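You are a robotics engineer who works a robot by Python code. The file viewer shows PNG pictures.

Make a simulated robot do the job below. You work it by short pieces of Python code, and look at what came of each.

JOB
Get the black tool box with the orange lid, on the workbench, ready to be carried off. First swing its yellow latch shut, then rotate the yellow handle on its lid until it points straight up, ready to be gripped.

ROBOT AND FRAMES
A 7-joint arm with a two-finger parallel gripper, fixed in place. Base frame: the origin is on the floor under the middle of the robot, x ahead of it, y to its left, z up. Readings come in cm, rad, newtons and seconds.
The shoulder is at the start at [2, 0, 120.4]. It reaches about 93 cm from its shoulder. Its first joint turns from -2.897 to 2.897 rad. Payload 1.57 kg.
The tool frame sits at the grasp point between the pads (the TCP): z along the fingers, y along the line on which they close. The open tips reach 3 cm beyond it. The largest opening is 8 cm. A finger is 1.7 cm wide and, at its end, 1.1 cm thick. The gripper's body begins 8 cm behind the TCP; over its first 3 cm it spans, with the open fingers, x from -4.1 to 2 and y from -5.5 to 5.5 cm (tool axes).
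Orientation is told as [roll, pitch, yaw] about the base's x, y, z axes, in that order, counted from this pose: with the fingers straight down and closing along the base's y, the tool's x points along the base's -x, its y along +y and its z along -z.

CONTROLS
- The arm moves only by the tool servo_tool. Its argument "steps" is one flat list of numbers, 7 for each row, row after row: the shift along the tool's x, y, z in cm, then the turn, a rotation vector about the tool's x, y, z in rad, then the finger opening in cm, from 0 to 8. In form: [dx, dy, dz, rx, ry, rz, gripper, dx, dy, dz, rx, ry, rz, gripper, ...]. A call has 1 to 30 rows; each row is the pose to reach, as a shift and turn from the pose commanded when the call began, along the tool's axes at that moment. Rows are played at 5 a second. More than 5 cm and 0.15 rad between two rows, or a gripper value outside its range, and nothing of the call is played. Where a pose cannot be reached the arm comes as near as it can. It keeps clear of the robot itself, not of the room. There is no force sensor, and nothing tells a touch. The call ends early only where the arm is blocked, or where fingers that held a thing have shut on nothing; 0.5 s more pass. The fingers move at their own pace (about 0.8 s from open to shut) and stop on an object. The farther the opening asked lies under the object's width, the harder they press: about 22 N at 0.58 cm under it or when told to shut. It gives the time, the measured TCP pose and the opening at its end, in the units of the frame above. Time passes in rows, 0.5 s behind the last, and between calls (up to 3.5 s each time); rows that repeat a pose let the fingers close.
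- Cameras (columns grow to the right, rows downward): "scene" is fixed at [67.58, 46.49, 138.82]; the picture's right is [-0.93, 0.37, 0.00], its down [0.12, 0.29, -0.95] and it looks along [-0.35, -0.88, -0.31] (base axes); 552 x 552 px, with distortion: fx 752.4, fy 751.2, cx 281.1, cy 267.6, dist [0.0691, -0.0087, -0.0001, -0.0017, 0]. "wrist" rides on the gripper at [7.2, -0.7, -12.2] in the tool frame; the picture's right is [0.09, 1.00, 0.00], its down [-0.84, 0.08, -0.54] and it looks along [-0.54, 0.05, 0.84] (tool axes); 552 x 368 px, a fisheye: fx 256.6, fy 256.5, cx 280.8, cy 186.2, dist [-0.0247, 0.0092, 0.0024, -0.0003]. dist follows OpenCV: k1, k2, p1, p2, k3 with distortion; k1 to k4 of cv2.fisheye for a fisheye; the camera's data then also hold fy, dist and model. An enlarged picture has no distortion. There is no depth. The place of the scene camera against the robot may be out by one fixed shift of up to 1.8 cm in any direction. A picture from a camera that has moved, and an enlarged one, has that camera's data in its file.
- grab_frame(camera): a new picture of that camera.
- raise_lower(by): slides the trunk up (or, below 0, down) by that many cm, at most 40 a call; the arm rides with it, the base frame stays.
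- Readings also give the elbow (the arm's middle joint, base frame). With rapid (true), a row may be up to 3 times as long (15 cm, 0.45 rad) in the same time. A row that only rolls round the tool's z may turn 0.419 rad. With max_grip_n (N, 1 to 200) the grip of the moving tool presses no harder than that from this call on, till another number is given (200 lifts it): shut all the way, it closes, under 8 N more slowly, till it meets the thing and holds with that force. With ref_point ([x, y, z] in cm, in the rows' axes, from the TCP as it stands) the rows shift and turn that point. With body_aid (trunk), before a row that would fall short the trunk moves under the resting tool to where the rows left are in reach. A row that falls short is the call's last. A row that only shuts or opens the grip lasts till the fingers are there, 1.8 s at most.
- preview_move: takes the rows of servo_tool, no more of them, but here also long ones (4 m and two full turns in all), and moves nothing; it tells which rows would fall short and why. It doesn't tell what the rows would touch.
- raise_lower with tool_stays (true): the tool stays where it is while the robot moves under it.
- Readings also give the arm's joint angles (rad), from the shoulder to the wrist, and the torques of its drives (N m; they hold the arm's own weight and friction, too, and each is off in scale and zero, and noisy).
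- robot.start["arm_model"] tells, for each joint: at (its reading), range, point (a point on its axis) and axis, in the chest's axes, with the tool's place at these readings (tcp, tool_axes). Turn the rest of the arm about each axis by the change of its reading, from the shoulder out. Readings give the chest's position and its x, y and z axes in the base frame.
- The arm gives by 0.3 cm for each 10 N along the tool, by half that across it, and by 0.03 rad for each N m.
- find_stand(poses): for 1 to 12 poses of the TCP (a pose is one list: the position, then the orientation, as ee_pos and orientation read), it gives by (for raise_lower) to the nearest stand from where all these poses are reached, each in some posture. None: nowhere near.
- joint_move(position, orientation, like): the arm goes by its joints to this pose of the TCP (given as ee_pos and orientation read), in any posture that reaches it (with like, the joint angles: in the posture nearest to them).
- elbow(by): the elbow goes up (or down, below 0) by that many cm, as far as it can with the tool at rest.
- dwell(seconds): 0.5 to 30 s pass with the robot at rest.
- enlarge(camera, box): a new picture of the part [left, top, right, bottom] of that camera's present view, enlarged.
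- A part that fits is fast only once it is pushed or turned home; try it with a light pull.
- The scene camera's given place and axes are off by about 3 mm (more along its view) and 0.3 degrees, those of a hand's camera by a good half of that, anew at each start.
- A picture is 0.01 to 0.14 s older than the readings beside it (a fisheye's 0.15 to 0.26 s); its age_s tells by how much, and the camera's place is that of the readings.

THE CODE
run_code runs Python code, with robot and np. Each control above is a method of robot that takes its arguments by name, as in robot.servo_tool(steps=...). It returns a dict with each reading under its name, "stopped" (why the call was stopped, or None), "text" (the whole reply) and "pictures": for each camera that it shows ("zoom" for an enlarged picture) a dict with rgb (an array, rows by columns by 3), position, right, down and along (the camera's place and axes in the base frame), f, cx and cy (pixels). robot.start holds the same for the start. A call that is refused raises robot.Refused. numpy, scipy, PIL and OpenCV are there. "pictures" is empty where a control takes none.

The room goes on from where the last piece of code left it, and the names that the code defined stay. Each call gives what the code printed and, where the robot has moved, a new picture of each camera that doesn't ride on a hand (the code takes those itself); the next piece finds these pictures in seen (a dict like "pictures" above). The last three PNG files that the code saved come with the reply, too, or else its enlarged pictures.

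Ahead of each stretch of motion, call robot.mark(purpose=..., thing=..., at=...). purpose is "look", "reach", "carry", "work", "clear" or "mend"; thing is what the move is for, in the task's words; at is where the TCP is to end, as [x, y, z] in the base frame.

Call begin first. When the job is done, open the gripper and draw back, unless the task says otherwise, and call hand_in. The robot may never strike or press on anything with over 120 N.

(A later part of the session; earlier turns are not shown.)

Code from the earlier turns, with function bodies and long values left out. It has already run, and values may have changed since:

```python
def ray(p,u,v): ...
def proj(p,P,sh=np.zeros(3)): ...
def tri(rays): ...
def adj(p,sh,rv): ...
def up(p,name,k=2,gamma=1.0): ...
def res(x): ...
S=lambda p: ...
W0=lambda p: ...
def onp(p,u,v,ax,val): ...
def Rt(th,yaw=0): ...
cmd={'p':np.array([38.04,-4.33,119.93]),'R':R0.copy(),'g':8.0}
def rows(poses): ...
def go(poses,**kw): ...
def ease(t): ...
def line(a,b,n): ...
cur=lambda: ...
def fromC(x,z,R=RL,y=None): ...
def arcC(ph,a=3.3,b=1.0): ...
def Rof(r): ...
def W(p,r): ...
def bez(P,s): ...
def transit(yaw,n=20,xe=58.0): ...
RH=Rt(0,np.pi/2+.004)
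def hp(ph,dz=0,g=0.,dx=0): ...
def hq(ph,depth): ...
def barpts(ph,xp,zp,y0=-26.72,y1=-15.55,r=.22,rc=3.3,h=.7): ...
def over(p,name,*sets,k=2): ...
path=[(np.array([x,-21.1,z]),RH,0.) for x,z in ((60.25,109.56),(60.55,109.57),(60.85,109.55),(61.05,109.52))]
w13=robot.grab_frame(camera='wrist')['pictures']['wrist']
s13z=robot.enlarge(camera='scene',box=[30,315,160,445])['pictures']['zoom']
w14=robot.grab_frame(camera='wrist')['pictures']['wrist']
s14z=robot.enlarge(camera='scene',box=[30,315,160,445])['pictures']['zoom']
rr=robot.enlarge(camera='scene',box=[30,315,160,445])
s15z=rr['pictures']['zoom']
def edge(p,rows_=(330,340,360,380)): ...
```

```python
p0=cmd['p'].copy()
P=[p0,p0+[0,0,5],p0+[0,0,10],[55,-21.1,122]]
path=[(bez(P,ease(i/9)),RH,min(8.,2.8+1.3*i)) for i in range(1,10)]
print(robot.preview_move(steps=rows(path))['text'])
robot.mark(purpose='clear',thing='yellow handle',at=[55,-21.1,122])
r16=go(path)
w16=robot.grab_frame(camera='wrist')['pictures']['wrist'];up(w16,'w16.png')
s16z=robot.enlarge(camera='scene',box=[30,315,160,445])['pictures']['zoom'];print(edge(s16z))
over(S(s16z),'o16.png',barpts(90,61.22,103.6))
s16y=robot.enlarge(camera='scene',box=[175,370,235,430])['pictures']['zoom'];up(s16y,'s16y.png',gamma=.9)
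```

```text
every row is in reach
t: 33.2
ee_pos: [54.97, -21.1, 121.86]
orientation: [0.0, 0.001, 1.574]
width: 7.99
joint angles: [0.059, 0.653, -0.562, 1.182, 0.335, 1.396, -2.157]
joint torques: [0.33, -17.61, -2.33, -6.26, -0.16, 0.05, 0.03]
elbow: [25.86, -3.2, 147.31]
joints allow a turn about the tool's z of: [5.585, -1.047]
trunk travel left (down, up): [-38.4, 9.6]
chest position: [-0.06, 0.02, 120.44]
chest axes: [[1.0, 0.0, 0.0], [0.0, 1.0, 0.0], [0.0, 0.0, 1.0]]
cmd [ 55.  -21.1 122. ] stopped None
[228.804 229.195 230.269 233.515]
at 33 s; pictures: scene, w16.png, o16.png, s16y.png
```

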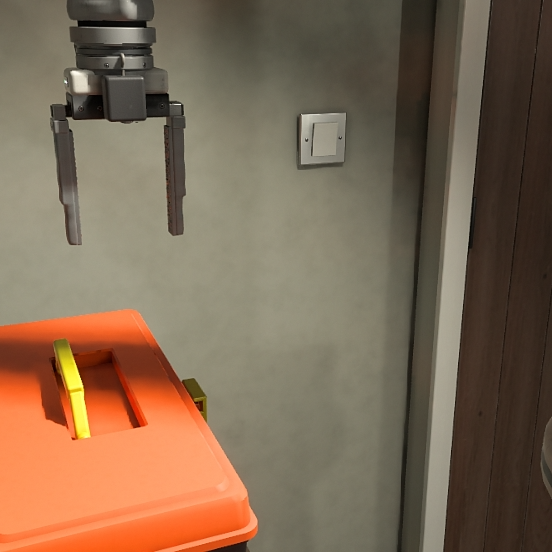

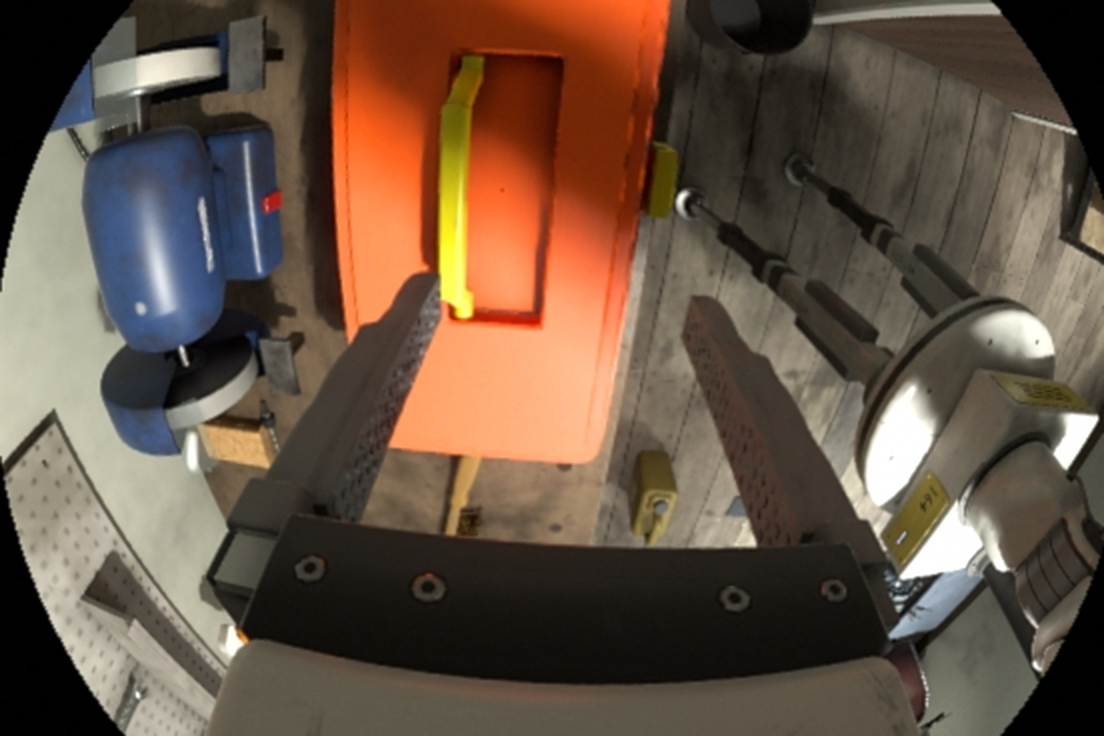

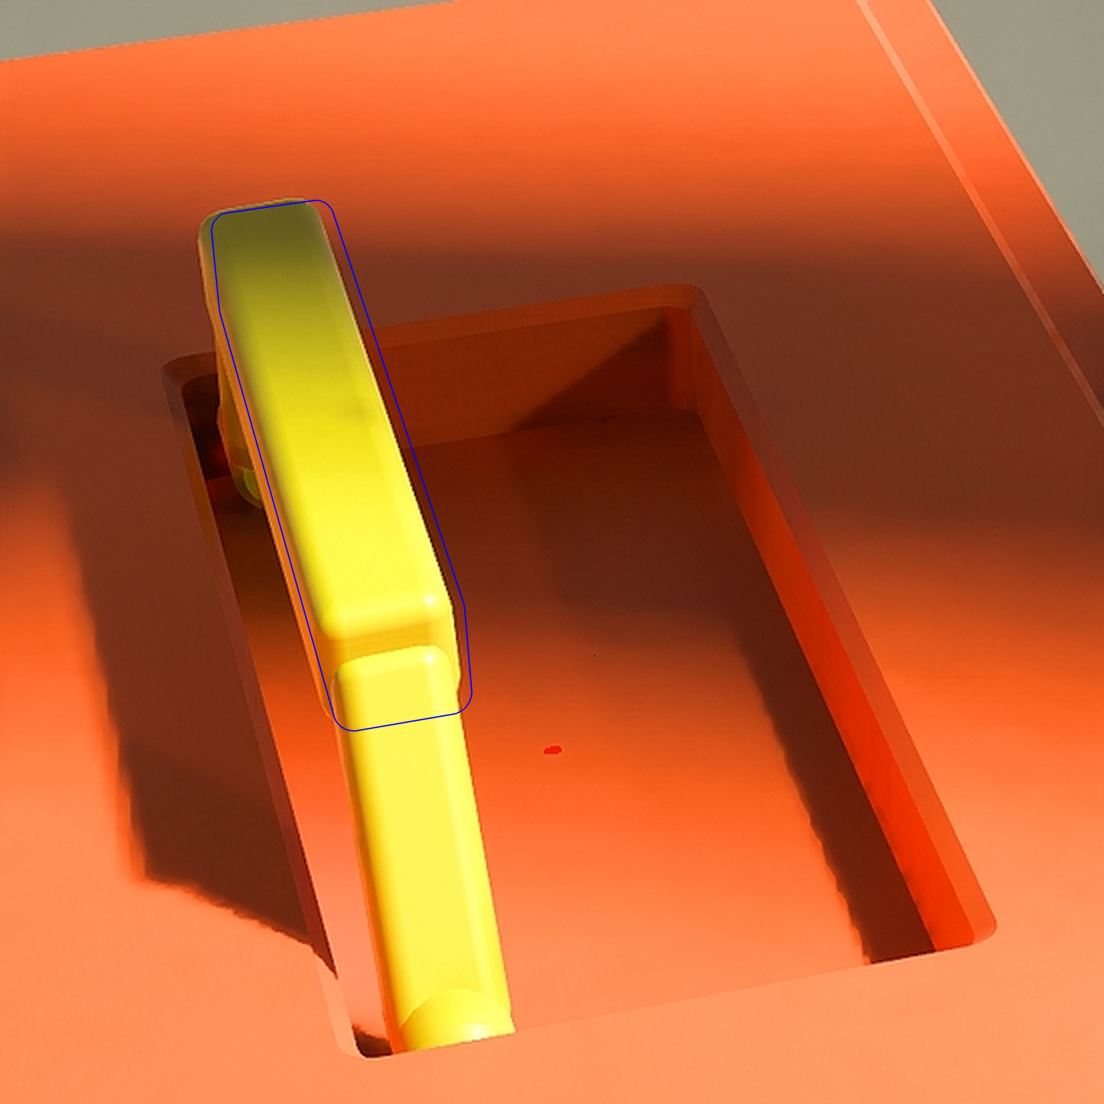

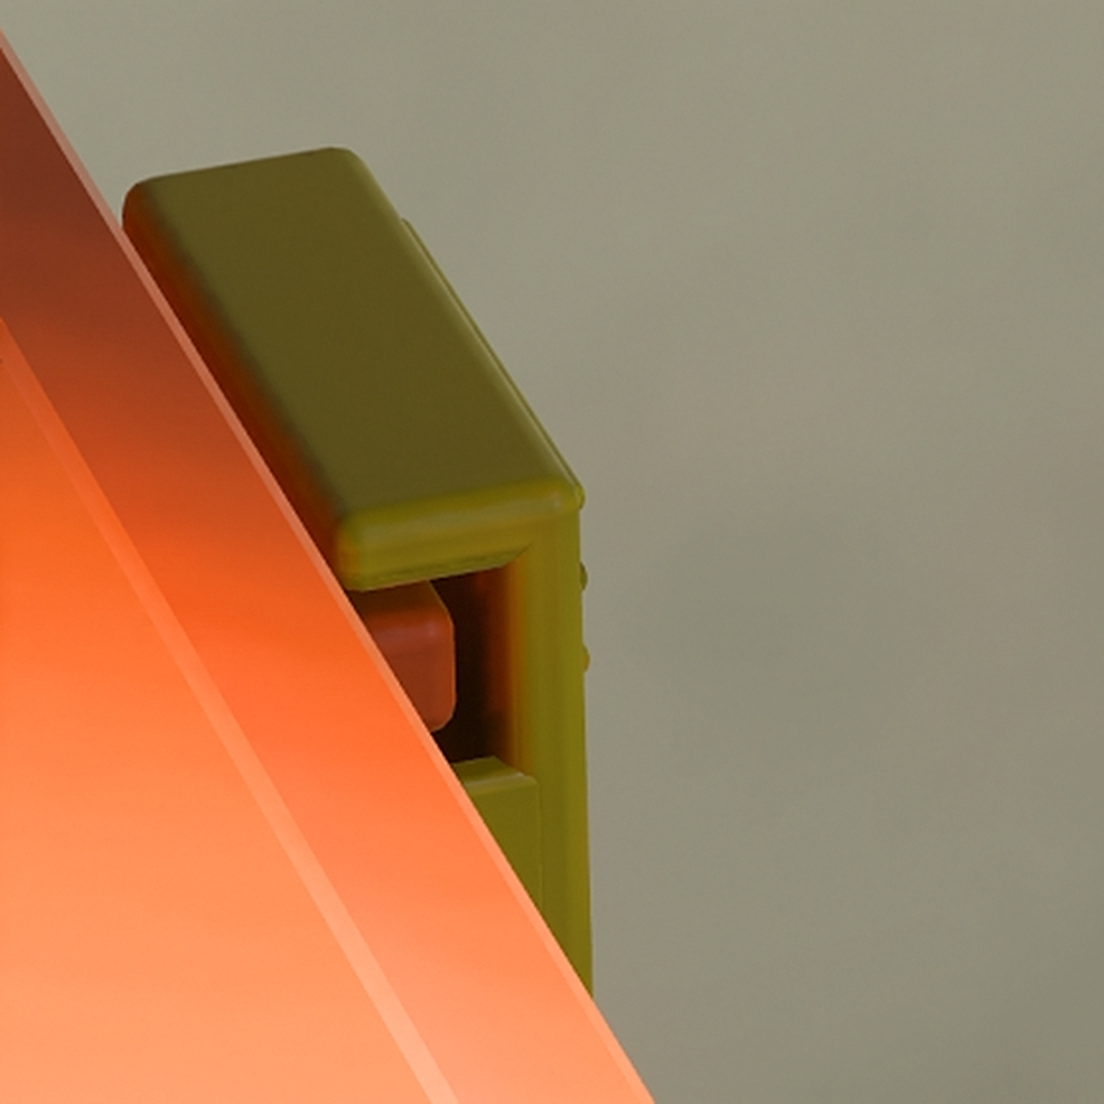

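```python
robot.dwell(seconds=3)
s17z=robot.enlarge(camera='scene',box=[30,315,160,445])['pictures']['zoom'];print(edge(s16z),edge(s17z))
over(S(s17z),'o17.png',barpts(90,61.22,103.6),barpts(92,61.22,103.6))
```

```text
[228.804 229.195 230.269 233.515] [228.799 229.197 230.265 233.508]
at 36 s; pictures: scene, o17.png
```

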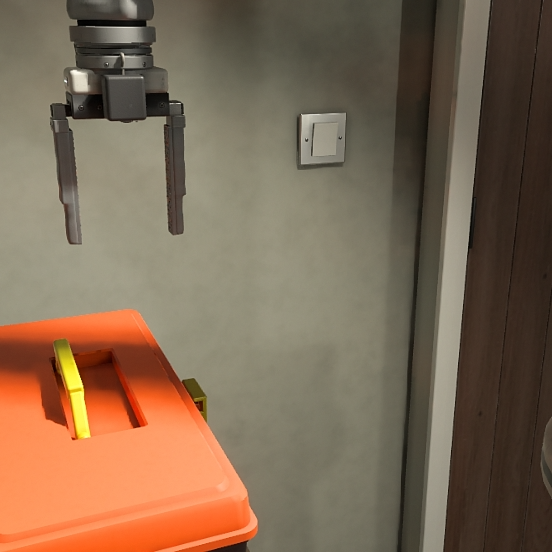

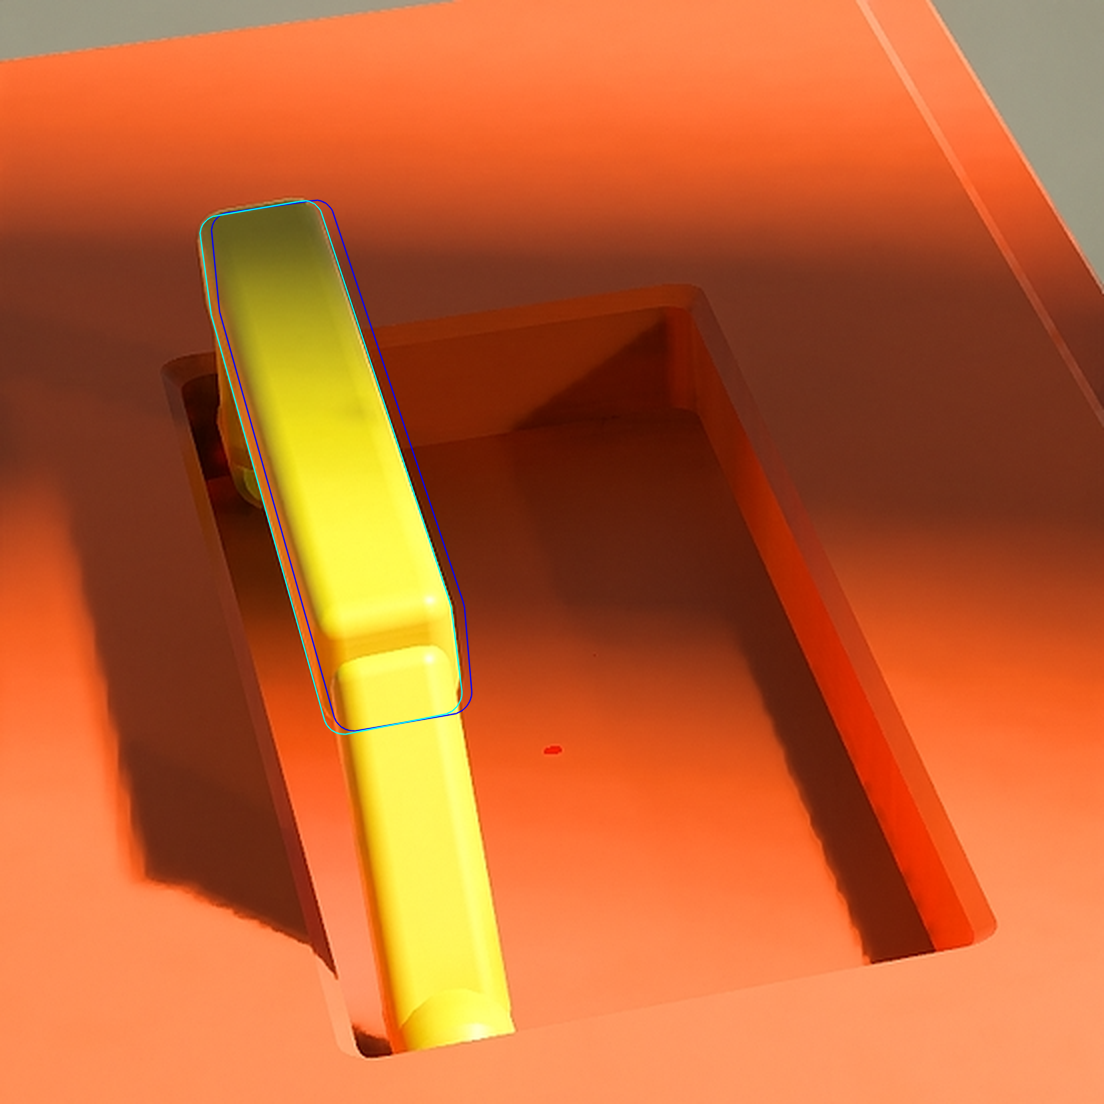

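Request:
hand_in()

```text
Handed in.
```

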